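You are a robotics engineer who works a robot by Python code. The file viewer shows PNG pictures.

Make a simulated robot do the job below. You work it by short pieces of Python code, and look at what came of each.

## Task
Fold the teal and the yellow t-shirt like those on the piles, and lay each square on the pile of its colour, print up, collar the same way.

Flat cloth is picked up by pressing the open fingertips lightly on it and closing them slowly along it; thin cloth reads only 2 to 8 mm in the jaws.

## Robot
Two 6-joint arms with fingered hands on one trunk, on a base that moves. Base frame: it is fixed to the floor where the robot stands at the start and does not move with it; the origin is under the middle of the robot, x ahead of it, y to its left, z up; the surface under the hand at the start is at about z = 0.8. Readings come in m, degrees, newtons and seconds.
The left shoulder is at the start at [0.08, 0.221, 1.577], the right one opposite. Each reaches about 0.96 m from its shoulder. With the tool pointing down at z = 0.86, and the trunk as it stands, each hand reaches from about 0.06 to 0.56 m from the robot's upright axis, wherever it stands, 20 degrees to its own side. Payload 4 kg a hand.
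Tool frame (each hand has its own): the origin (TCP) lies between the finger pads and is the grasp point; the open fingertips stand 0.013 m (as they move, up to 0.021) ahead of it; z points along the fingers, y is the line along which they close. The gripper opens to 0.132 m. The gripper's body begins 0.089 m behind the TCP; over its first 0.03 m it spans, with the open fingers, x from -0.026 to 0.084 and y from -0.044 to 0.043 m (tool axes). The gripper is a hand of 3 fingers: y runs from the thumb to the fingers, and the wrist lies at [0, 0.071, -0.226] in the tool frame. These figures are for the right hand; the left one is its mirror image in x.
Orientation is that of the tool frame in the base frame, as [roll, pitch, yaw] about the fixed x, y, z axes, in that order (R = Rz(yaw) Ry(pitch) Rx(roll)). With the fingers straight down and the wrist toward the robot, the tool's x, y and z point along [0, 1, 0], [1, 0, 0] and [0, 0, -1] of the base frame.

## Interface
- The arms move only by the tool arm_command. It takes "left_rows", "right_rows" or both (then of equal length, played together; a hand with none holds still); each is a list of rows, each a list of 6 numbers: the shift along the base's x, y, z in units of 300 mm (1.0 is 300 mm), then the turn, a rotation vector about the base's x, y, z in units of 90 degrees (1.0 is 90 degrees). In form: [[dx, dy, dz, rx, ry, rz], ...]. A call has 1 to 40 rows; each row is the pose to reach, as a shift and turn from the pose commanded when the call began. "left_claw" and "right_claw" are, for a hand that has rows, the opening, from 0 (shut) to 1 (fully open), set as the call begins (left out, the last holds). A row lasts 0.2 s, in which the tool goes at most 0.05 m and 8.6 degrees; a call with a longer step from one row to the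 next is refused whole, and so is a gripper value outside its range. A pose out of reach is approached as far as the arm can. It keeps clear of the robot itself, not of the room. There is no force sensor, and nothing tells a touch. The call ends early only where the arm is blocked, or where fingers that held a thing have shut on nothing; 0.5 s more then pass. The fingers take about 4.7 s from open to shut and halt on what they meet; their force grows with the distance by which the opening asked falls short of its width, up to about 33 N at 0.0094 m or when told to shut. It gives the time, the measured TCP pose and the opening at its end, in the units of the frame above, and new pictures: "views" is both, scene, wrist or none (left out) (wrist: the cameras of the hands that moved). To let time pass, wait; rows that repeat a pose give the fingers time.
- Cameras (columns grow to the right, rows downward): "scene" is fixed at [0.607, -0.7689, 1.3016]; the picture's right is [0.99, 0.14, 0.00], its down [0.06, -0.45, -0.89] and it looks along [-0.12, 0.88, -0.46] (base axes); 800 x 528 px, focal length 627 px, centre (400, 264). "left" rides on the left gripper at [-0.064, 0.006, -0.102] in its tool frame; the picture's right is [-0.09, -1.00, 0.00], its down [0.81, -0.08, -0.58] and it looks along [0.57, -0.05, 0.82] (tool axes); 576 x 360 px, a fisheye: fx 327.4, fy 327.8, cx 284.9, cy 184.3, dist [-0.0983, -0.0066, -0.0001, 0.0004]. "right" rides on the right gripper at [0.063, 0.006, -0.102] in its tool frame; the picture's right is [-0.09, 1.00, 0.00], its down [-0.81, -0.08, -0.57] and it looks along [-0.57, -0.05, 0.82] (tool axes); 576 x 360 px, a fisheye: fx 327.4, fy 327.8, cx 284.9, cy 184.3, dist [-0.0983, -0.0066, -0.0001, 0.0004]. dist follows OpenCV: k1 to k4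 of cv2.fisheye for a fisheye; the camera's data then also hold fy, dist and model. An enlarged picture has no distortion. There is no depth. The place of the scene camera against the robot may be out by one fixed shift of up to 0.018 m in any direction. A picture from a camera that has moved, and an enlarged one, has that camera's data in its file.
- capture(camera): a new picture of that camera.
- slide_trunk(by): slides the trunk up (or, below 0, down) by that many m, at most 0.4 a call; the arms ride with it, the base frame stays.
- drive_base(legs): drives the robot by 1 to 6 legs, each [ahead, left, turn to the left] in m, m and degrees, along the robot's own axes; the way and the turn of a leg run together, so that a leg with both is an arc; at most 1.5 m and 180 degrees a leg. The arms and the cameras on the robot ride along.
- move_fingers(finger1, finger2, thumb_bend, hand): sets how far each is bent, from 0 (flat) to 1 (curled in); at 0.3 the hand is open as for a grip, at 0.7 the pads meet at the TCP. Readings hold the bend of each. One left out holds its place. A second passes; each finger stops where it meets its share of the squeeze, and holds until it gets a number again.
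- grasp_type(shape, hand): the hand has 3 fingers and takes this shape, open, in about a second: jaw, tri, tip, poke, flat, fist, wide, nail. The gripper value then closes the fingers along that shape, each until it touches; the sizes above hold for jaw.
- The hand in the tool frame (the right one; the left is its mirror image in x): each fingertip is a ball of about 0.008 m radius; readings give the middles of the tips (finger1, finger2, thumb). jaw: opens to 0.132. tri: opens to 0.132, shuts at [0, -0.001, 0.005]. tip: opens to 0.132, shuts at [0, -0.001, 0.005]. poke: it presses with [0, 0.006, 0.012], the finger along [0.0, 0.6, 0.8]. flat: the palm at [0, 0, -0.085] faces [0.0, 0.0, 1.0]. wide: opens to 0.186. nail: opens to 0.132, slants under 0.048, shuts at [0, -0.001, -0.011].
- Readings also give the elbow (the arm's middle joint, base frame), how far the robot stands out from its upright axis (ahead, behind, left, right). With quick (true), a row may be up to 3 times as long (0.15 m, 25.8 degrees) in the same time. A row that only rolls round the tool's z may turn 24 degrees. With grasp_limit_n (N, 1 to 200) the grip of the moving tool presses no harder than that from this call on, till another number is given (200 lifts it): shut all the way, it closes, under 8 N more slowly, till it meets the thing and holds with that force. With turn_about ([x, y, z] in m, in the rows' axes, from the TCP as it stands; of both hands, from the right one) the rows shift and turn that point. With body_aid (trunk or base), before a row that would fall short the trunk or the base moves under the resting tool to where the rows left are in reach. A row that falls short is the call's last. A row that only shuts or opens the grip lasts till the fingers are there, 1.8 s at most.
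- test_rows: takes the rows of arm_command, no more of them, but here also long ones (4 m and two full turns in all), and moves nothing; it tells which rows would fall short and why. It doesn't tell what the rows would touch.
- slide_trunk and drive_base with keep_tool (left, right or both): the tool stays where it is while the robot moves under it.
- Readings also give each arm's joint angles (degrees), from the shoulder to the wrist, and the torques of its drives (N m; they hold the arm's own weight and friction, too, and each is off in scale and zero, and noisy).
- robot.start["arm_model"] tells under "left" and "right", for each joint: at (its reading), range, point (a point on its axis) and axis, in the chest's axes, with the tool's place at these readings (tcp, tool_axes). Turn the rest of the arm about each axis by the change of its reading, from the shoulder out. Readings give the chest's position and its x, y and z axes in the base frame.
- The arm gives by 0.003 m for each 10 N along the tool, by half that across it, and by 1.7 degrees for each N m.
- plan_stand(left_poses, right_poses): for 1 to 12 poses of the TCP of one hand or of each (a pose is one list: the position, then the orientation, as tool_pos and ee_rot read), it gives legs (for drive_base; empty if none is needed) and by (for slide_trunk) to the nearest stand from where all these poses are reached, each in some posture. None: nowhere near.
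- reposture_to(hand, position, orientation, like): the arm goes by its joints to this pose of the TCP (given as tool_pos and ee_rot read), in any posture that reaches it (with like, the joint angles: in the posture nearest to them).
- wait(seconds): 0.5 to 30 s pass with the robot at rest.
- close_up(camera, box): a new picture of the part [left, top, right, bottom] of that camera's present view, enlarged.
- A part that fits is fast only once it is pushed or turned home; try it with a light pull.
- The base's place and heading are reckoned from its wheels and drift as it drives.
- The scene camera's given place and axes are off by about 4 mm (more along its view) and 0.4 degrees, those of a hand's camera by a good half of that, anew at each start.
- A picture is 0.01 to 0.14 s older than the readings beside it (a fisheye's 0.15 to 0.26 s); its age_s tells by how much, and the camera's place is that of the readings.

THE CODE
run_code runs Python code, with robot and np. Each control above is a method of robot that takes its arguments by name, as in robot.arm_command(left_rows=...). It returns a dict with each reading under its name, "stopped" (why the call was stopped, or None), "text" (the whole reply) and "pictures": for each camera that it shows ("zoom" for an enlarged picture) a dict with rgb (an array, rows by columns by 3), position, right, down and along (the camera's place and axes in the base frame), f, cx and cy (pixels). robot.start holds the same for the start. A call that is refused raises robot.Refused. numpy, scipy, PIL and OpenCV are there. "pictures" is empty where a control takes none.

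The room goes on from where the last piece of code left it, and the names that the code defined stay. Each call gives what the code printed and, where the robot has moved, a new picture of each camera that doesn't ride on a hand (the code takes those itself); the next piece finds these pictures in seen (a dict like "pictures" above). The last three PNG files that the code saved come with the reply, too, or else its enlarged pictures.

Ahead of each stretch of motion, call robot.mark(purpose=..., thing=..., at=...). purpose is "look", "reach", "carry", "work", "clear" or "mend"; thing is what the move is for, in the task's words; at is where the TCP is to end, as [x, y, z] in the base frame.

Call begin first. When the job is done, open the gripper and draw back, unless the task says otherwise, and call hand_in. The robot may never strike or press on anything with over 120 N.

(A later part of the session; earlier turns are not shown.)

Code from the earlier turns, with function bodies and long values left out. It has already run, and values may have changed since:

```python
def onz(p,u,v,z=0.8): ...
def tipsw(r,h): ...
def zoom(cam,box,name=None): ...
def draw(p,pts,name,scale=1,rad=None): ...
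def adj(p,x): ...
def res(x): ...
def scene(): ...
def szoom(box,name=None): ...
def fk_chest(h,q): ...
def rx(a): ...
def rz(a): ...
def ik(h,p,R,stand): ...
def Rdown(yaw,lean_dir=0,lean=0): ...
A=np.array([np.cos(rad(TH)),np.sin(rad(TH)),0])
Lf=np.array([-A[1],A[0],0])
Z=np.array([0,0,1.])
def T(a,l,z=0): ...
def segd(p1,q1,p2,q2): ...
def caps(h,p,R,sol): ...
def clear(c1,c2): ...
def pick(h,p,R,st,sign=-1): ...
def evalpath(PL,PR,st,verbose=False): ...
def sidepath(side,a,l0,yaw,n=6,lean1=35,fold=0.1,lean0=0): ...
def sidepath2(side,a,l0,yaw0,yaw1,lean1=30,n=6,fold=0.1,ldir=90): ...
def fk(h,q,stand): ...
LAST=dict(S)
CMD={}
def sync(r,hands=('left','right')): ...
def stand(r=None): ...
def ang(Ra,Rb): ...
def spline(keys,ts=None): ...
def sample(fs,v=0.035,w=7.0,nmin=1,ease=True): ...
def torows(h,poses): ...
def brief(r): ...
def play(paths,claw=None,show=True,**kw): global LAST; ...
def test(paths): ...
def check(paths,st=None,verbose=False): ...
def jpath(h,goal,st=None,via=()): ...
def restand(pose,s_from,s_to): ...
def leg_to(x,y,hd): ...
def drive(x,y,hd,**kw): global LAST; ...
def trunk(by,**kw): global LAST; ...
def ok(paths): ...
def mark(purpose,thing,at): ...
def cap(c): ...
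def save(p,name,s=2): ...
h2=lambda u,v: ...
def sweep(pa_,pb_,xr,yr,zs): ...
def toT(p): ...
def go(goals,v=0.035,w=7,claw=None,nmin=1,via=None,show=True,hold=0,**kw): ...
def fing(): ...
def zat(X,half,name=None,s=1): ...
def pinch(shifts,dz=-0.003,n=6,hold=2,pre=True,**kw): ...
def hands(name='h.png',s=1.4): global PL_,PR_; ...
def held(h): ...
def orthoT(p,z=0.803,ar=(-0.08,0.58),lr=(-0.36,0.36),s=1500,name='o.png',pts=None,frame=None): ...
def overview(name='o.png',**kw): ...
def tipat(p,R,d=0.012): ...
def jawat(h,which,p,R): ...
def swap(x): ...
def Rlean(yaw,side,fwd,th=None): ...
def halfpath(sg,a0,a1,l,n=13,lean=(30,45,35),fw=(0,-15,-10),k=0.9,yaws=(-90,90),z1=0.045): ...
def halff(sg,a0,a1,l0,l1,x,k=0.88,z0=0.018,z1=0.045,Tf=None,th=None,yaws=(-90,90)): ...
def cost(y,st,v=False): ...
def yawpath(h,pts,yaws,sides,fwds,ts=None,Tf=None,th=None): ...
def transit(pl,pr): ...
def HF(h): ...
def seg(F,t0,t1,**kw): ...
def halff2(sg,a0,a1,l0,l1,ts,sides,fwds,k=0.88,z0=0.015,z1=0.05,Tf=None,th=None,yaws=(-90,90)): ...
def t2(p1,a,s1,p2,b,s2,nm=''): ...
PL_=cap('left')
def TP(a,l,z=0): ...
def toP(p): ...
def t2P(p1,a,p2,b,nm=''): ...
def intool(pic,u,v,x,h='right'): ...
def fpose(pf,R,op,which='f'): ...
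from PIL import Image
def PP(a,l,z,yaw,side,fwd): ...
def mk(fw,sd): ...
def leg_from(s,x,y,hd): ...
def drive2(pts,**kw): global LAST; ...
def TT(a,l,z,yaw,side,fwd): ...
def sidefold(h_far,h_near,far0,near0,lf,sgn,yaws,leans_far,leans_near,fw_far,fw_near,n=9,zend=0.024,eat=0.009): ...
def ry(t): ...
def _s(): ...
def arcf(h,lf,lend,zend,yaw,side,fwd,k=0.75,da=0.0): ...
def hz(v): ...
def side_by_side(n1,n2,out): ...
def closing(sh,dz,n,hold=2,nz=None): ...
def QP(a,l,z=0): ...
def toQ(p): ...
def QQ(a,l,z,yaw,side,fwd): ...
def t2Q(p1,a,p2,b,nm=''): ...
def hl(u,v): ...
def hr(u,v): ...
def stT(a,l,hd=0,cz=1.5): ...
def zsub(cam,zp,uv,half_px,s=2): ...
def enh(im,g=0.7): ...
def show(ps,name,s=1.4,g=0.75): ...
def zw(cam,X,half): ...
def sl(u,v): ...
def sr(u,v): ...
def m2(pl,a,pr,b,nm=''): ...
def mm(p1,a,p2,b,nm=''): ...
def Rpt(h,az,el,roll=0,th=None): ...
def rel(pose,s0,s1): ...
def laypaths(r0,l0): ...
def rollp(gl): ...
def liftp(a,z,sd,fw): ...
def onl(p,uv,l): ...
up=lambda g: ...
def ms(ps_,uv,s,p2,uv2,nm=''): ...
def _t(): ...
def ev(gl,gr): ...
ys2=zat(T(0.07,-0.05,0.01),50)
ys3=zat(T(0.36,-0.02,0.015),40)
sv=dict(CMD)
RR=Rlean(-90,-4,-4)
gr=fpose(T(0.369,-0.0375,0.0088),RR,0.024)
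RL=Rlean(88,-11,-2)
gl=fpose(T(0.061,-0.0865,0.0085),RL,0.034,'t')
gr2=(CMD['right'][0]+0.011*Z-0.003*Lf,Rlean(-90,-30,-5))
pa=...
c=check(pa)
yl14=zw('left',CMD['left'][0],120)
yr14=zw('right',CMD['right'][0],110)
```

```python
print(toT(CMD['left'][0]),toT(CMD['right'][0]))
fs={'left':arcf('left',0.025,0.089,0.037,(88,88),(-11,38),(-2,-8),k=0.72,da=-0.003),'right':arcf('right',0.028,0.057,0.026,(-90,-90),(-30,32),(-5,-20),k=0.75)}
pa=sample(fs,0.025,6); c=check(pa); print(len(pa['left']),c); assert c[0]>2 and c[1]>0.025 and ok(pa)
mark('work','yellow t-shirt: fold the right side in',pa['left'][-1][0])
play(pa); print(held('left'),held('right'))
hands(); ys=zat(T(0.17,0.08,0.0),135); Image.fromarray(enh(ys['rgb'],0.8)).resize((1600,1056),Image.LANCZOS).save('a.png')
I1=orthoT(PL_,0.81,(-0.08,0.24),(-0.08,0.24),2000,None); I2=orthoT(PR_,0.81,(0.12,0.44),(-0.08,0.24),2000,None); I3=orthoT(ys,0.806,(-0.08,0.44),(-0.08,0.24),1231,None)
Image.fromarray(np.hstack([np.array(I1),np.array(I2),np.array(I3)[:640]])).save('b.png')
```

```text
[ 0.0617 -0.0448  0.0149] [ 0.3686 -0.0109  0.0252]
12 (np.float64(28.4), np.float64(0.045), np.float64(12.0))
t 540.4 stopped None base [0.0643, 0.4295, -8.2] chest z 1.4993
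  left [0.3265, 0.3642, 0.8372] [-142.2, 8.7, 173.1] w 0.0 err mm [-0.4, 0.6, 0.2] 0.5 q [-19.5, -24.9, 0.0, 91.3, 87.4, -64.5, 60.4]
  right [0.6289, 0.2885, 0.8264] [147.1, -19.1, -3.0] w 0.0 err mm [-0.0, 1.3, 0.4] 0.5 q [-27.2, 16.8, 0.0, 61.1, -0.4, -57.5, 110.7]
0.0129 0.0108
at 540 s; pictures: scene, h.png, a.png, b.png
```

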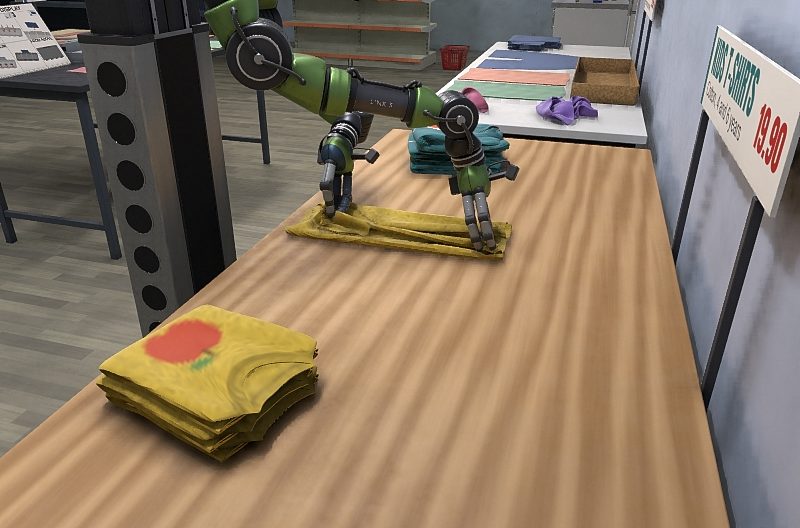

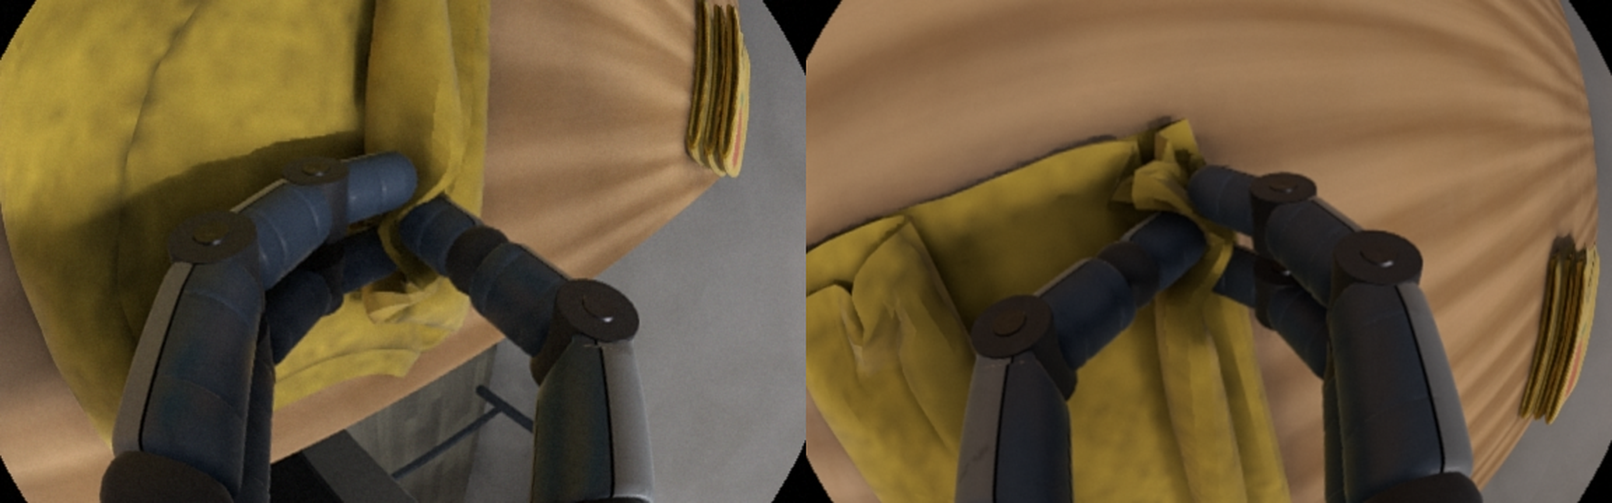

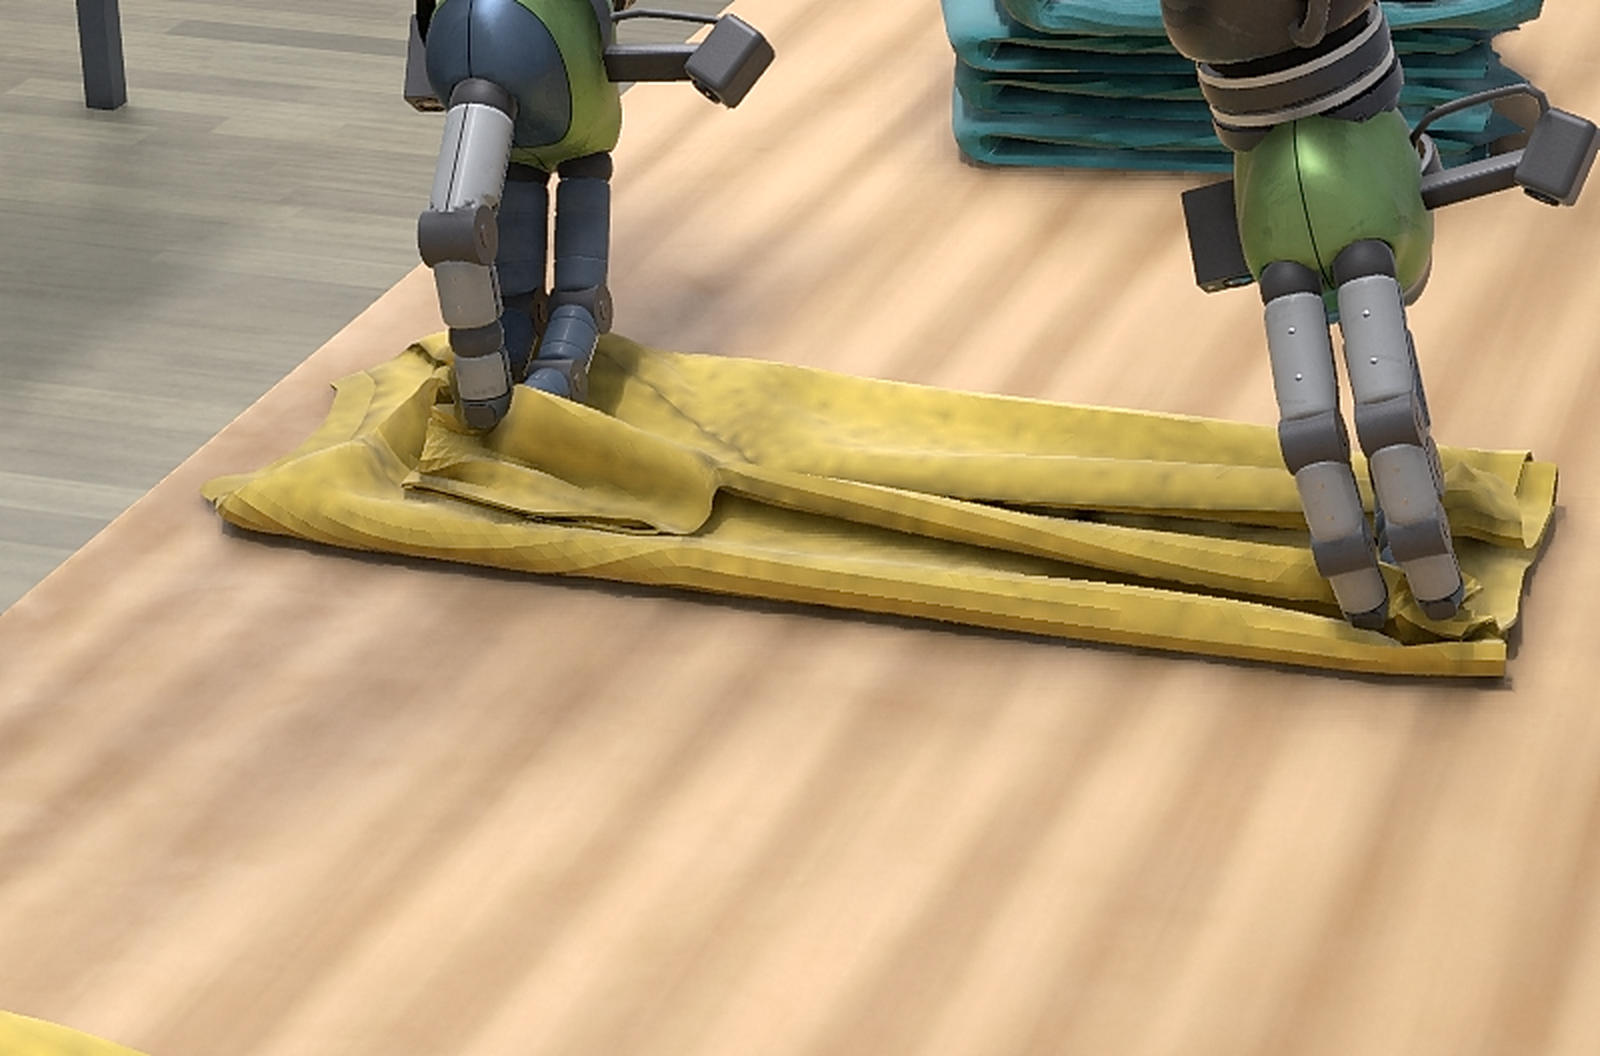

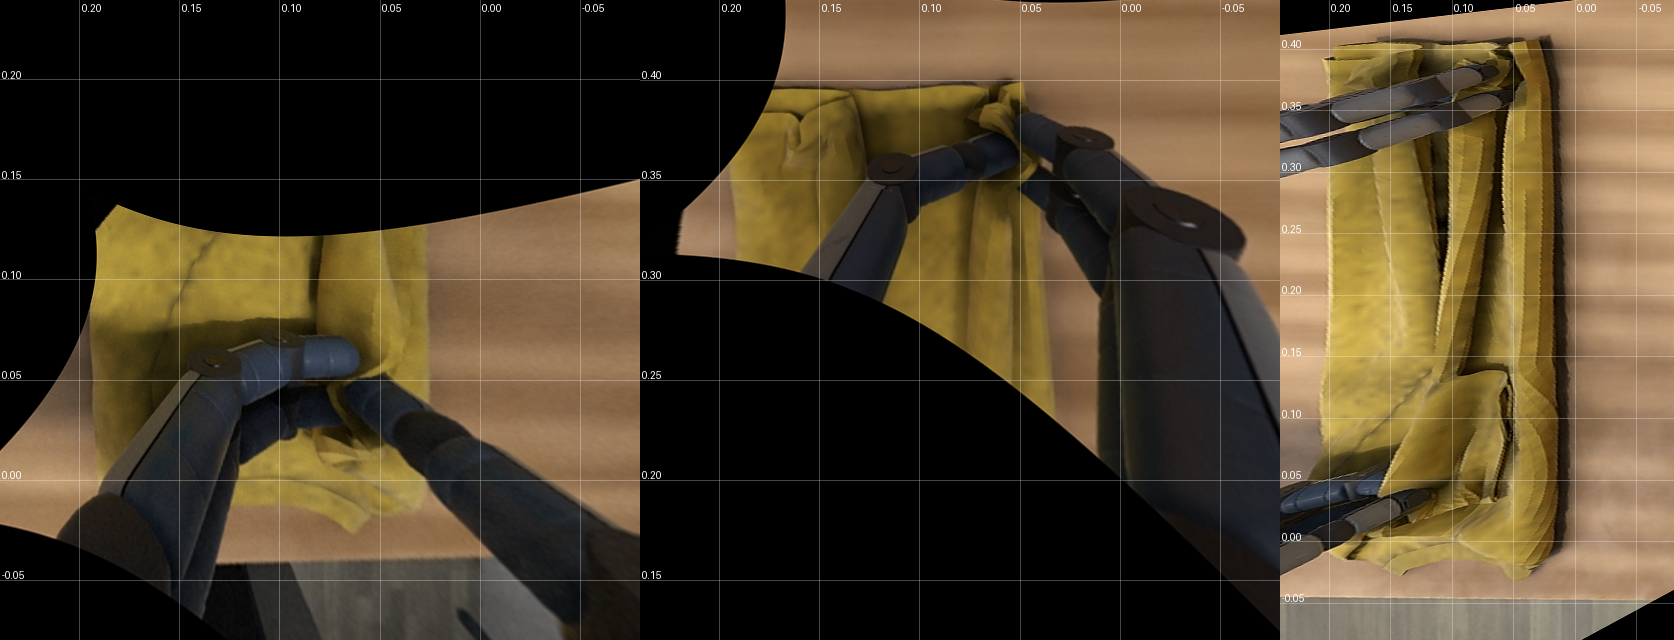

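```python
pr,Rr=CMD['right']
go({'right':(pr-0.013*Lf-0.001*Z,Rlean(-90,30,-19))},v=0.008,nmin=2,show=False)
def _t():
    pl,Rl=CMD['left']; pr,Rr=CMD['right']
    rel={'left':[(pl+Lf*0.004*i+Z*0.001*i*i,Rlean(88,38-1.5*i,-8)) for i in (1,2,3,4)],'right':[(pr+Lf*0.003*i+Z*0.0008*i*i,Rr) for i in (1,2,3,4)]}
    a=rel['left'][-1][0]; b=rel['right'][-1][0]
    fl=yawpath('left',[a,a+Lf*0.008+Z*0.035,T(0.06,0.10,0.105),T(0.052,0.075,0.095)],[88,80,40,0],[32,24,18,14],[-8,-12,-17,-18],ts=[0,0.2,0.65,1])
    fr=yawpath('right',[b,b+Lf*0.008+Z*0.035,T(0.36,0.04,0.11),T(0.35,0.02,0.125)],[-90,-90,-85,-80],[30,20,-4,-14],[-19,-19,-16,-14],ts=[0,0.2,0.7,1])
    pa=sample({'left':fl,'right':fr},0.04,7)
    return {h:rel[h]+pa[h] for h in pa}
pa=_t(); c=check(pa); print(len(pa['left']),c); assert c[0]>2 and c[1]>0.025 and ok(pa)
mark('reach','yellow t-shirt: right cuff',T(0.045,0.06,0.028))
play(pa,claw={'left':0.03,'right':0.04})
hands(); ys=zat(T(0.08,0.08,0.015),60); Image.fromarray(enh(ys['rgb'],0.8)).resize((1600,1056),Image.LANCZOS).save('a.png')
I1=orthoT(PL_,0.815,(-0.08,0.24),(-0.08,0.24),2000,None); I2=orthoT(PR_,0.81,(0.12,0.44),(-0.08,0.24),2000,None)
Image.fromarray(np.hstack([np.array(I1),np.array(I2)])).save('b.png')
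```

```text
19 (np.float64(14.7), np.float64(0.102), np.float64(7.4))
t 546.1 stopped None base [0.0643, 0.4295, -8.2] chest z 1.4993
  left [0.3177, 0.3506, 0.8951] [161.6, 13.9, 79.5] w 0.0312 err mm [-0.5, -0.1, 0.1] 0.1 q [-49.2, -16.2, 0.0, 111.9, 25.3, -100.2, 48.1]
  right [0.605, 0.2539, 0.9257] [-168.1, -15.9, -0.3] w 0.0422 err mm [-0.2, 0.7, 0.7] 0.4 q [0.0, 9.1, 0.0, 85.5, 53.4, -89.5, 76.2]
at 546 s; pictures: scene, h.png, a.png, b.png
```

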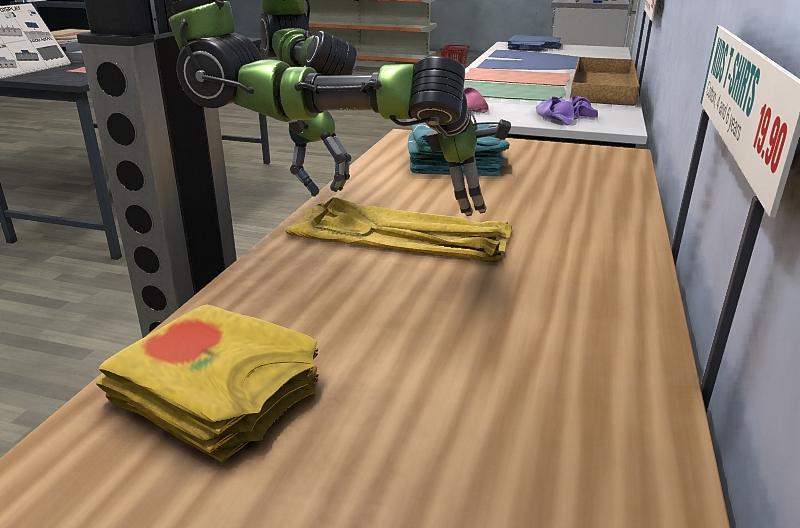

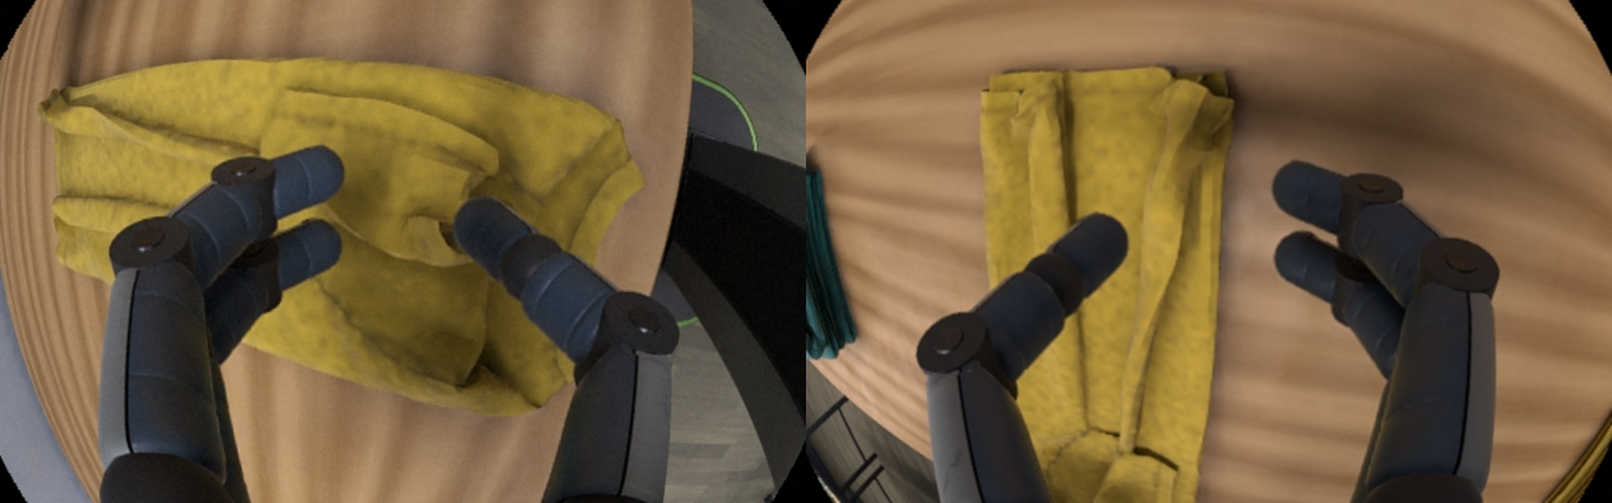

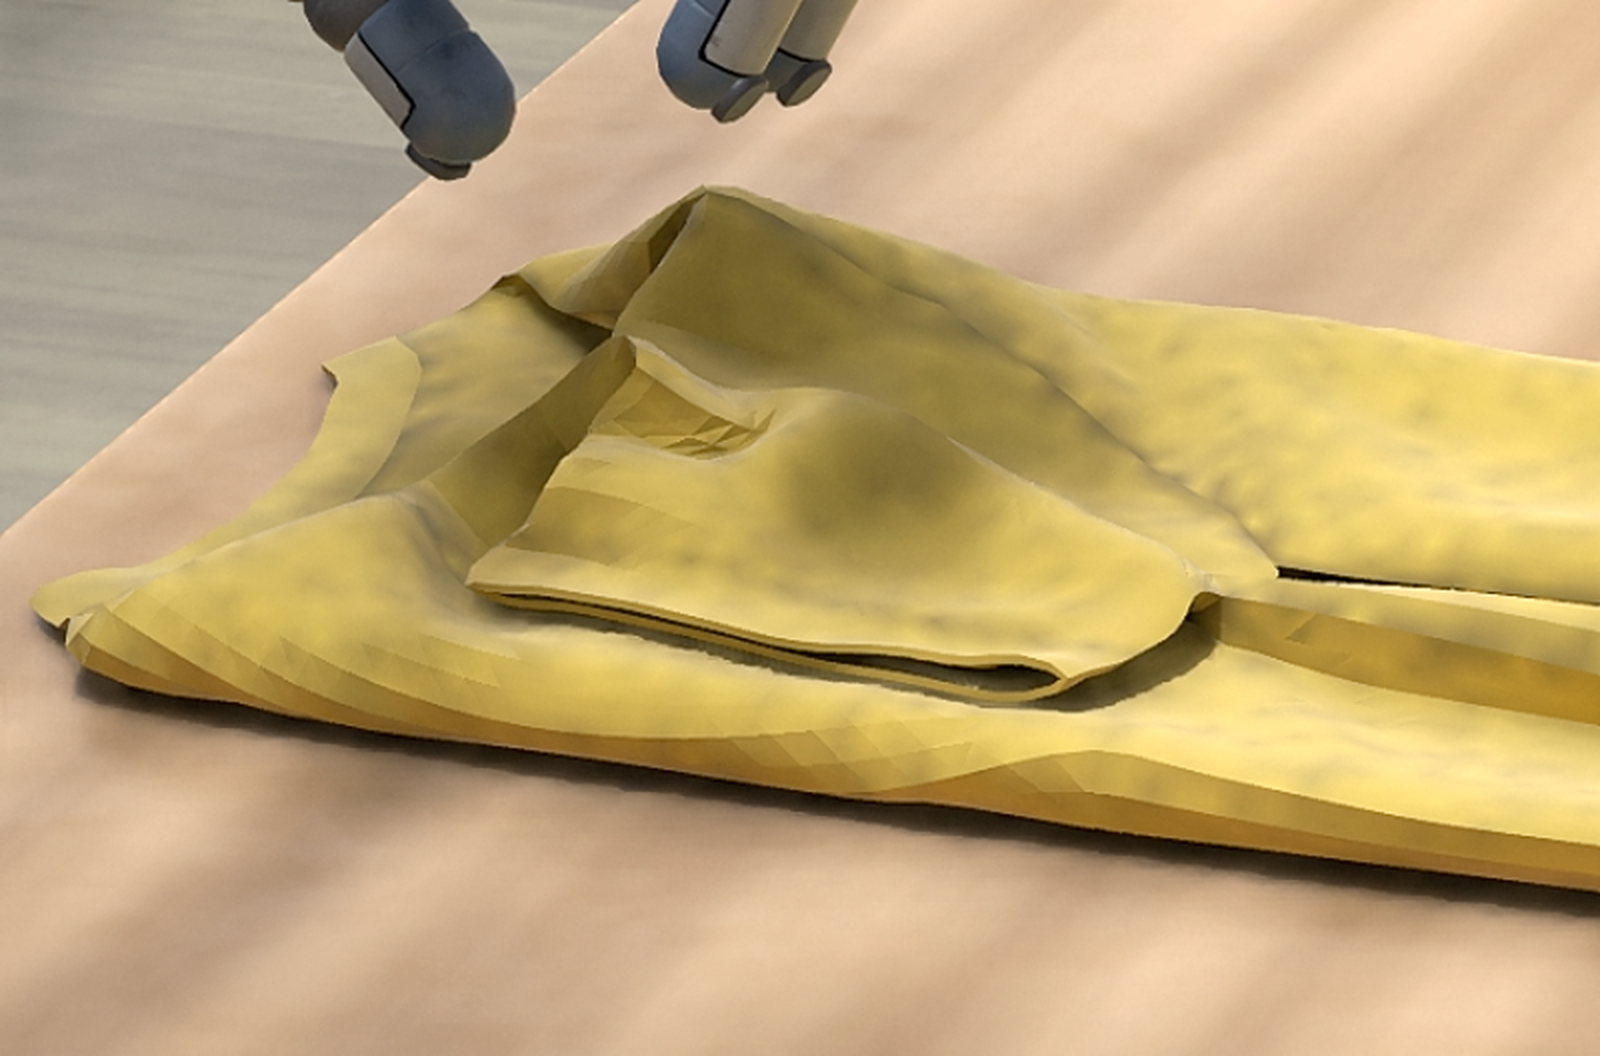

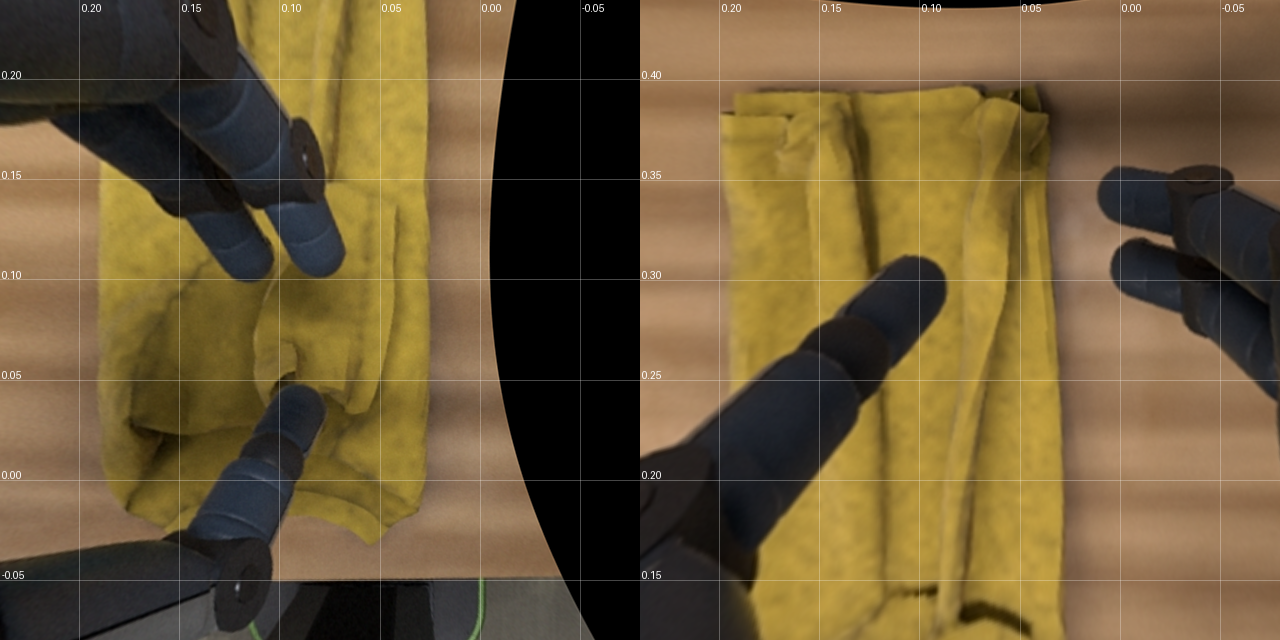

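```python
yl15=zw('left',T(0.06,0.07,0.025),75); show([yl15],'a.png',2)
```

```text
at 546 s; pictures: a.png
```

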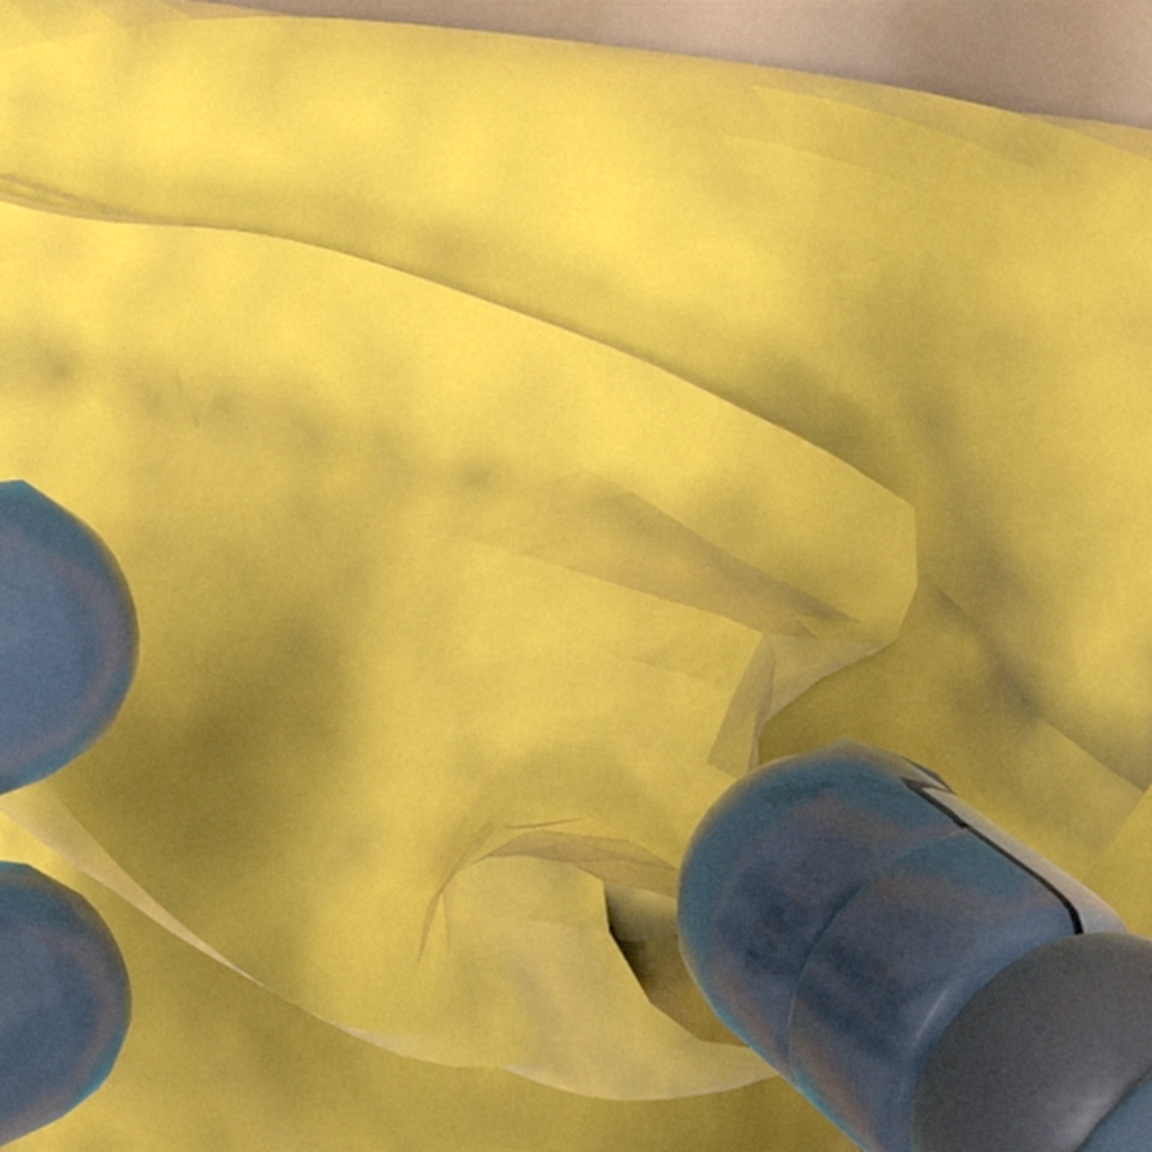

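```python
ms(ys,(468,583),2,yl15,(913/2,505/2),'cuff corner')
ms(ys,(505,545),2,yl15,(893/2,640/2),'corner back')
ms(ys,(565,457),2,yl15,(760/2,632/2),'bump')
ms(ys,(770,415),2,yl15,(440/2,900/2),'dent')
ms(ys,(405,497),2,PL_,hl(535,200),'shoulder hump')
ms(ys,(707,188),2,PL_,hl(483,390),'L shoulder peak')
ms(ys,(1060,675),2,PL_,hl(290,92),'cuff underarm')
ms(ys,(1195,580),2,PL_,hl(262,150),'armpit')
```

```text
cuff corner [0.0347 0.0571 0.0108] [0.0002 0.0002]
corner back [0.0348 0.0686 0.0121] [0.0012 0.0012]
bump [0.045  0.0678 0.0277] [0.0019 0.0019]
dent [0.0675 0.0954 0.0261] [0.0014 0.0014]
shoulder hump [0.016  0.0746 0.0152] [0.0012 0.0012]
L shoulder peak [0.0229 0.1684 0.029 ] [0.0068 0.0068]
cuff underarm [0.1341 0.0433 0.015 ] [0.0003 0.0003]
armpit [0.1447 0.073  0.0188] [0.0002 0.0002]
at 546 s; pictures: none, as the robot has not moved
```

```python
RL=Rlean(-4,7,-9); gl=fpose(T(0.0235,0.068,0.022),RL,0.028,'t')
pa=sample({'left':spline([CMD['left'],(gl[0]+0.025*Z,RL),gl],[0,0.6,1])},0.02,5)
c=check({'left':pa['left'],'right':[CMD['right']]*len(pa['left'])}); print(c); assert c[0]>2 and c[1]>0.025 and ok(pa)
play(pa,claw={'left':0.028}); print([toT(x) for x in tipsw(LAST,'left')])
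yl15=zw('left',CMD['left'][0],120); show([yl15],'a.png')
ys=zat(T(0.055,0.06,0.022),35); Image.fromarray(enh(ys['rgb'],0.8)).resize((1400,924),Image.LANCZOS).save('b.png')
```

```text
(np.float64(7.8), np.float64(0.089), np.float64(5.5))
t 547.6 stopped None base [0.0643, 0.4295, -8.2] chest z 1.4993
  left [0.3099, 0.3437, 0.8298] [170.4, 6.5, 77.3] w 0.0289 err mm [-0.8, -0.1, 0.1] 0.2 q [-50.0, -7.8, 0.0, 94.1, 26.2, -103.2, 46.1]
  right [0.6047, 0.254, 0.9256] [-168.1, -15.9, -0.3] w 0.0422 err mm [-0.5, 0.8, 0.6] 0.4 q [0.0, 9.1, 0.0, 85.6, 53.4, -89.5, 76.2]
[array([0.0661, 0.0531, 0.0297]), array([0.0681, 0.077 , 0.0267]), array([0.0233, 0.0677, 0.0223])]
at 548 s; pictures: scene, a.png, b.png
```

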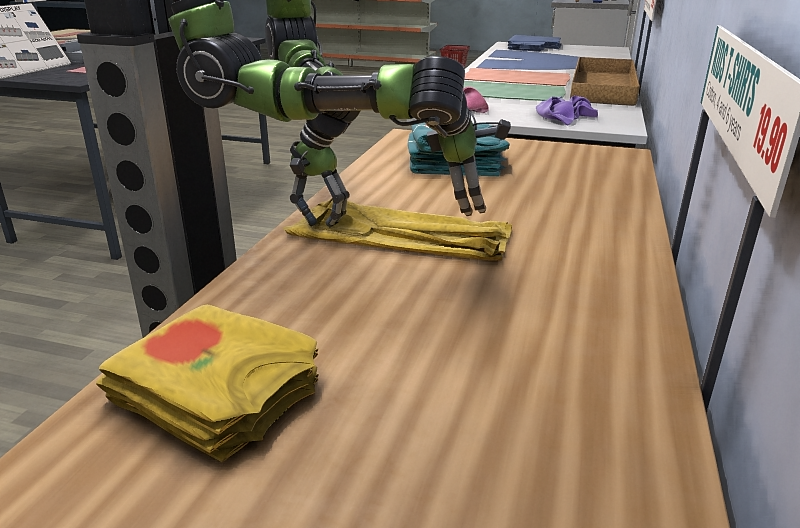

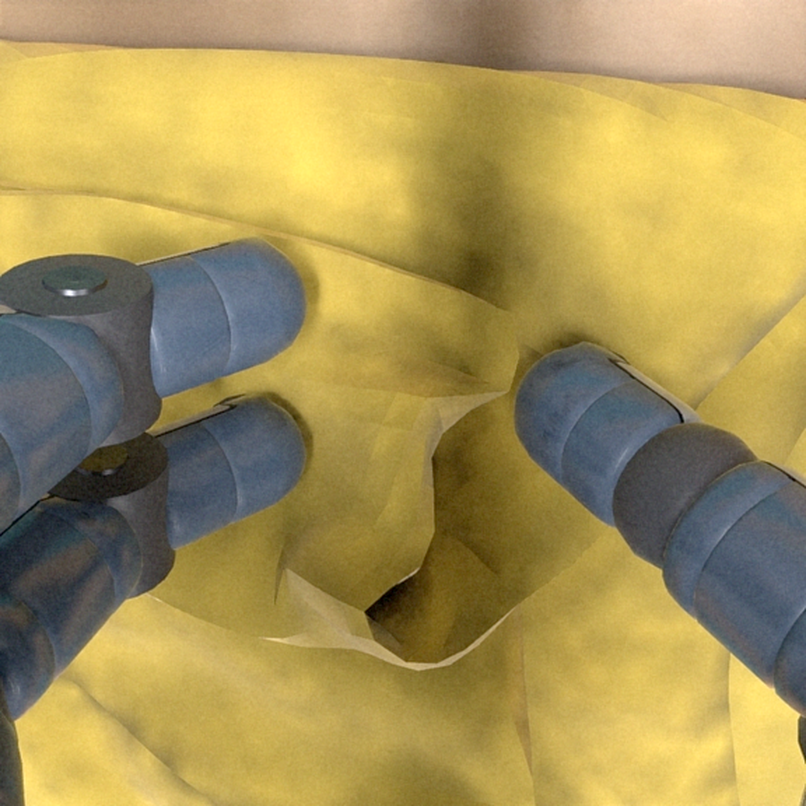

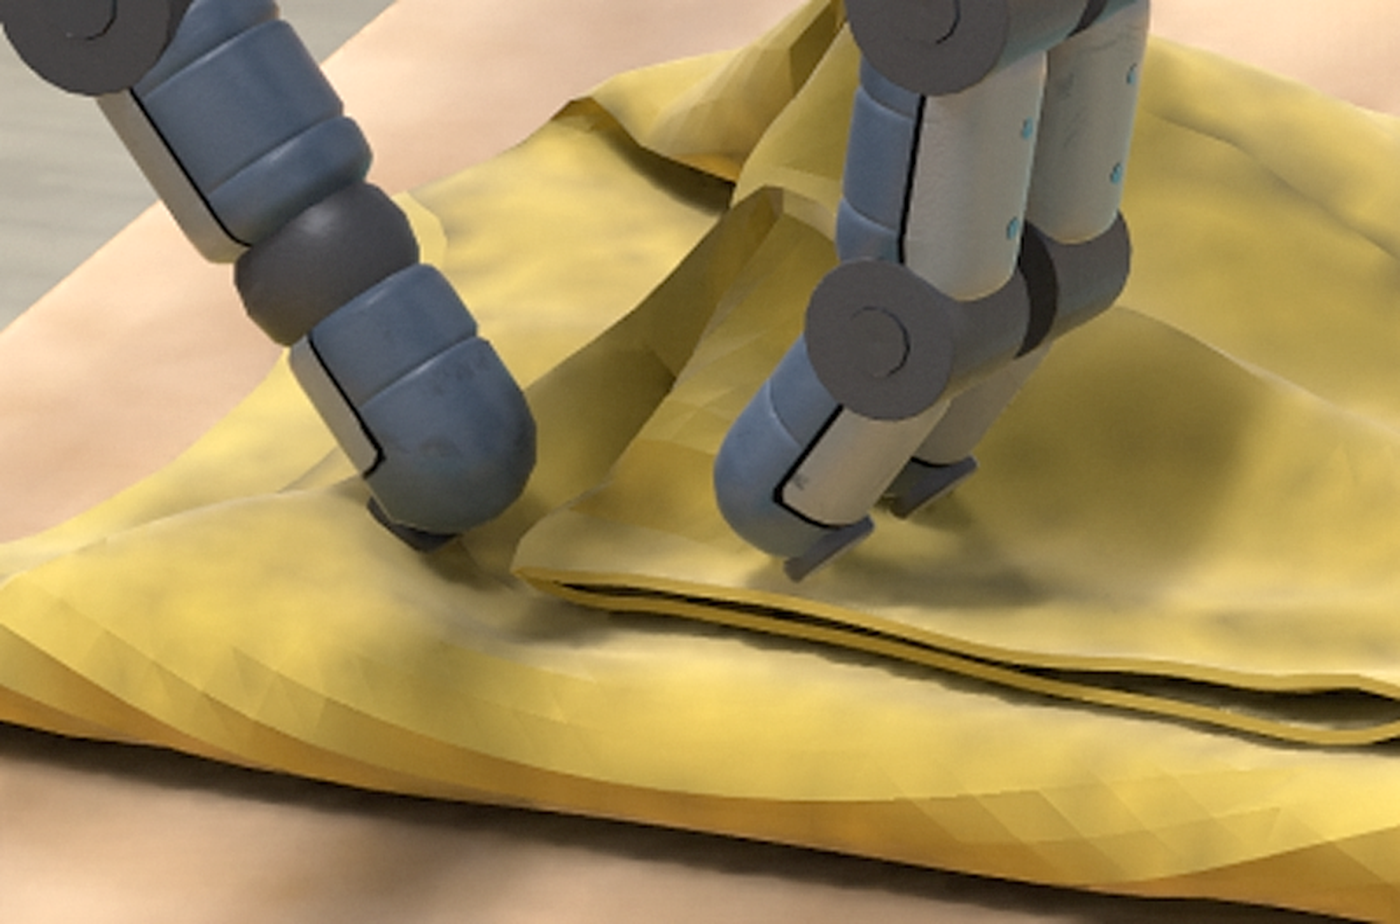

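```python
closing({'left':0.007*hz(RL[:,1])},-0.003,7,hold=1,nz=2)
print(held('left'))
mark('work','yellow t-shirt: draw the right sleeve flat',T(0.06,0.145,0.035))
p0=CMD['left'][0]
go({'left':(p0+0.032*Z+0.014*Lf+0.002*A,Rlean(-6,11,-13))},v=0.018)
print(held('left'))
yl15=zw('left',CMD['left'][0],140); show([yl15],'a.png')
ys=zat(T(0.065,0.08,0.03),45); Image.fromarray(enh(ys['rgb'],0.8)).resize((1400,924),Image.LANCZOS).save('b.png')
```

```text
t 549.8 stopped None base [0.0643, 0.4295, -8.2] chest z 1.4993
  left [0.3172, 0.3419, 0.827] [170.4, 6.5, 77.3] w 0.0 err mm [-0.3, -0.5, 0.3] 0.2 q [-49.1, -6.9, 0.0, 92.8, 25.9, -103.2, 45.0]
  right [0.6049, 0.2538, 0.9255] [-168.1, -15.9, -0.3] w 0.0422 err mm [-0.3, 0.6, 0.5] 0.4 q [0.0, 9.1, 0.0, 85.6, 53.4, -89.5, 76.2]
-0.0129
t 551.0 stopped None base [0.0643, 0.4295, -8.2] chest z 1.4993
  left [0.3217, 0.3556, 0.8588] [165.8, 9.8, 74.6] w 0.0 err mm [0.2, -0.3, 0.1] 0.3 q [-47.5, -12.1, 0.0, 103.0, 24.3, -104.1, 41.5]
  right [0.6049, 0.254, 0.9255] [-168.1, -15.8, -0.3] w 0.0422 err mm [-0.3, 0.8, 0.5] 0.5 q [0.0, 9.1, 0.0, 85.5, 53.4, -89.5, 76.2]
-0.0112
at 552 s; pictures: scene, a.png, b.png
```

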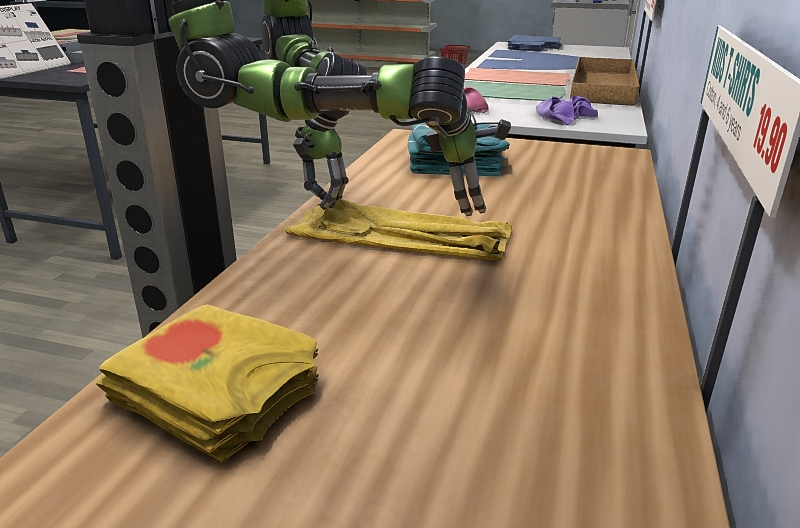

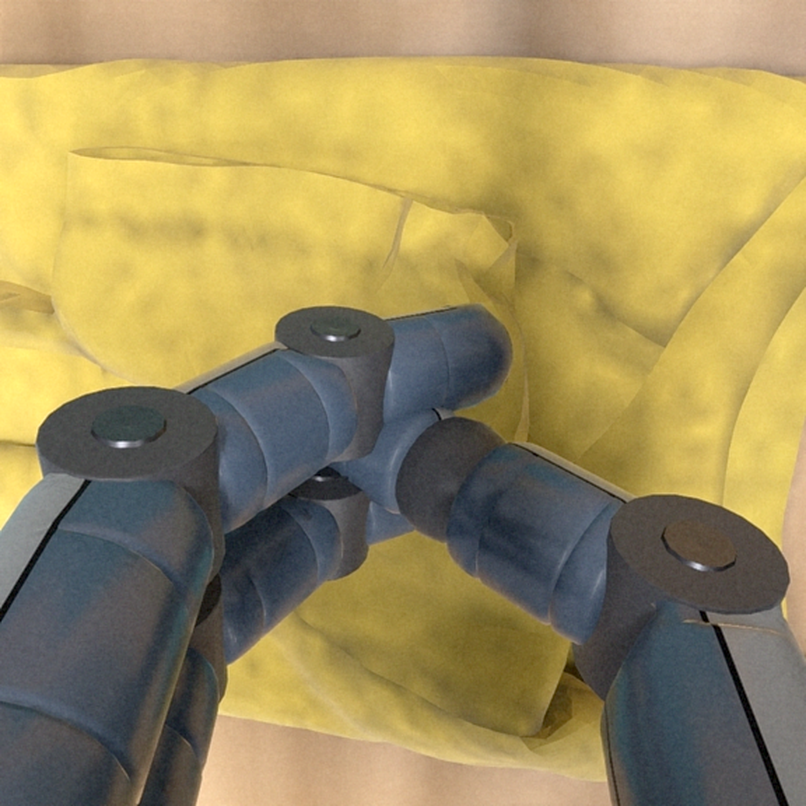

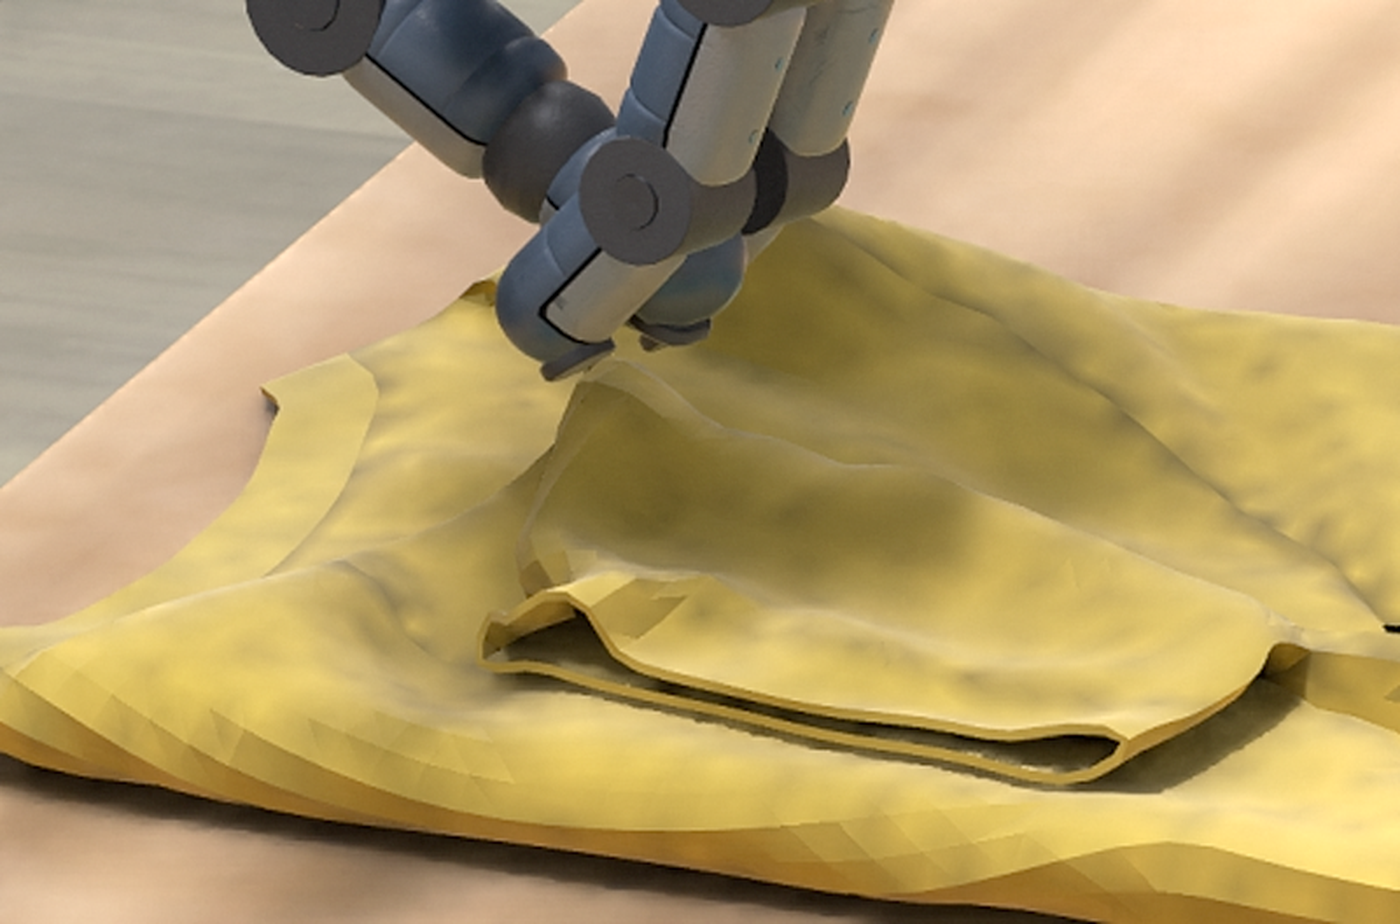

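```python
ms(ys,(482,660),1.75,yl15,sl(513,222),'tube near low')
ms(ys,(570,592),1.75,yl15,sl(483,214),'tube top')
ms(ys,(712,577),1.75,yl15,sl(388,262),'tube far')
print(toT(onz(yl15,*sl(515,300),0.822)),toT(onz(yl15,*sl(528,420),0.828)))
```

```text
tube near low [0.0432 0.0541 0.011 ] [0.0003 0.0003]
tube top [0.0516 0.0537 0.0207] [0.0037 0.0037]
tube far [0.0686 0.0629 0.021 ] [0.0024 0.0024]
[0.0411 0.0673 0.022 ] [0.0364 0.0892 0.028 ]
at 552 s; pictures: none, as the robot has not moved
```

```python
mark('mend','yellow t-shirt: right cuff',T(0.05,0.063,0.022))
RL=Rlean(-4,5,-7); gl=fpose(T(0.0295,0.0635,0.0155),RL,0.026,'t')
p0,R0=CMD['left']
f=spline([(p0,R0),(gl[0]+0.026*Z,RL),gl],[0,0.45,1])
pa={'left':[f(s) for s in (0.1,0.2,0.3,0.38,0.45,0.52,0.62,0.76,0.9,1)]}
c=check({'left':pa['left'],'right':[CMD['right']]*len(pa['left'])}); print(c); assert c[0]>1 and c[1]>0.025 and ok(pa)
play(pa,claw={'left':0.026}); print([toT(x) for x in tipsw(LAST,'left')])
yl15=zw('left',CMD['left'][0],120); show([yl15],'a.png')
ys=zat(T(0.055,0.06,0.022),35); Image.fromarray(enh(ys['rgb'],0.8)).resize((1400,924),Image.LANCZOS).save('b.png')
```

```text
(np.float64(17.5), np.float64(0.075), np.float64(2.0))
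t 554.8 stopped None base [0.0643, 0.4295, -8.2] chest z 1.4993
  left [0.3153, 0.3383, 0.8224] [172.7, 4.5, 77.6] w 0.0224 err mm [0.1, -0.1, 0.1] 0.2 q [-49.6, -4.6, 0.0, 89.7, 26.4, -104.8, 46.7]
  right [0.6049, 0.2538, 0.9255] [-168.1, -15.9, -0.3] w 0.0422 err mm [-0.3, 0.6, 0.5] 0.4 q [0.0, 9.1, 0.0, 85.6, 53.4, -89.5, 76.2]
[array([0.0654, 0.0489, 0.0208]), array([0.0674, 0.0729, 0.0194]), array([0.0332, 0.0635, 0.0182])]
at 555 s; pictures: scene, a.png, b.png
```

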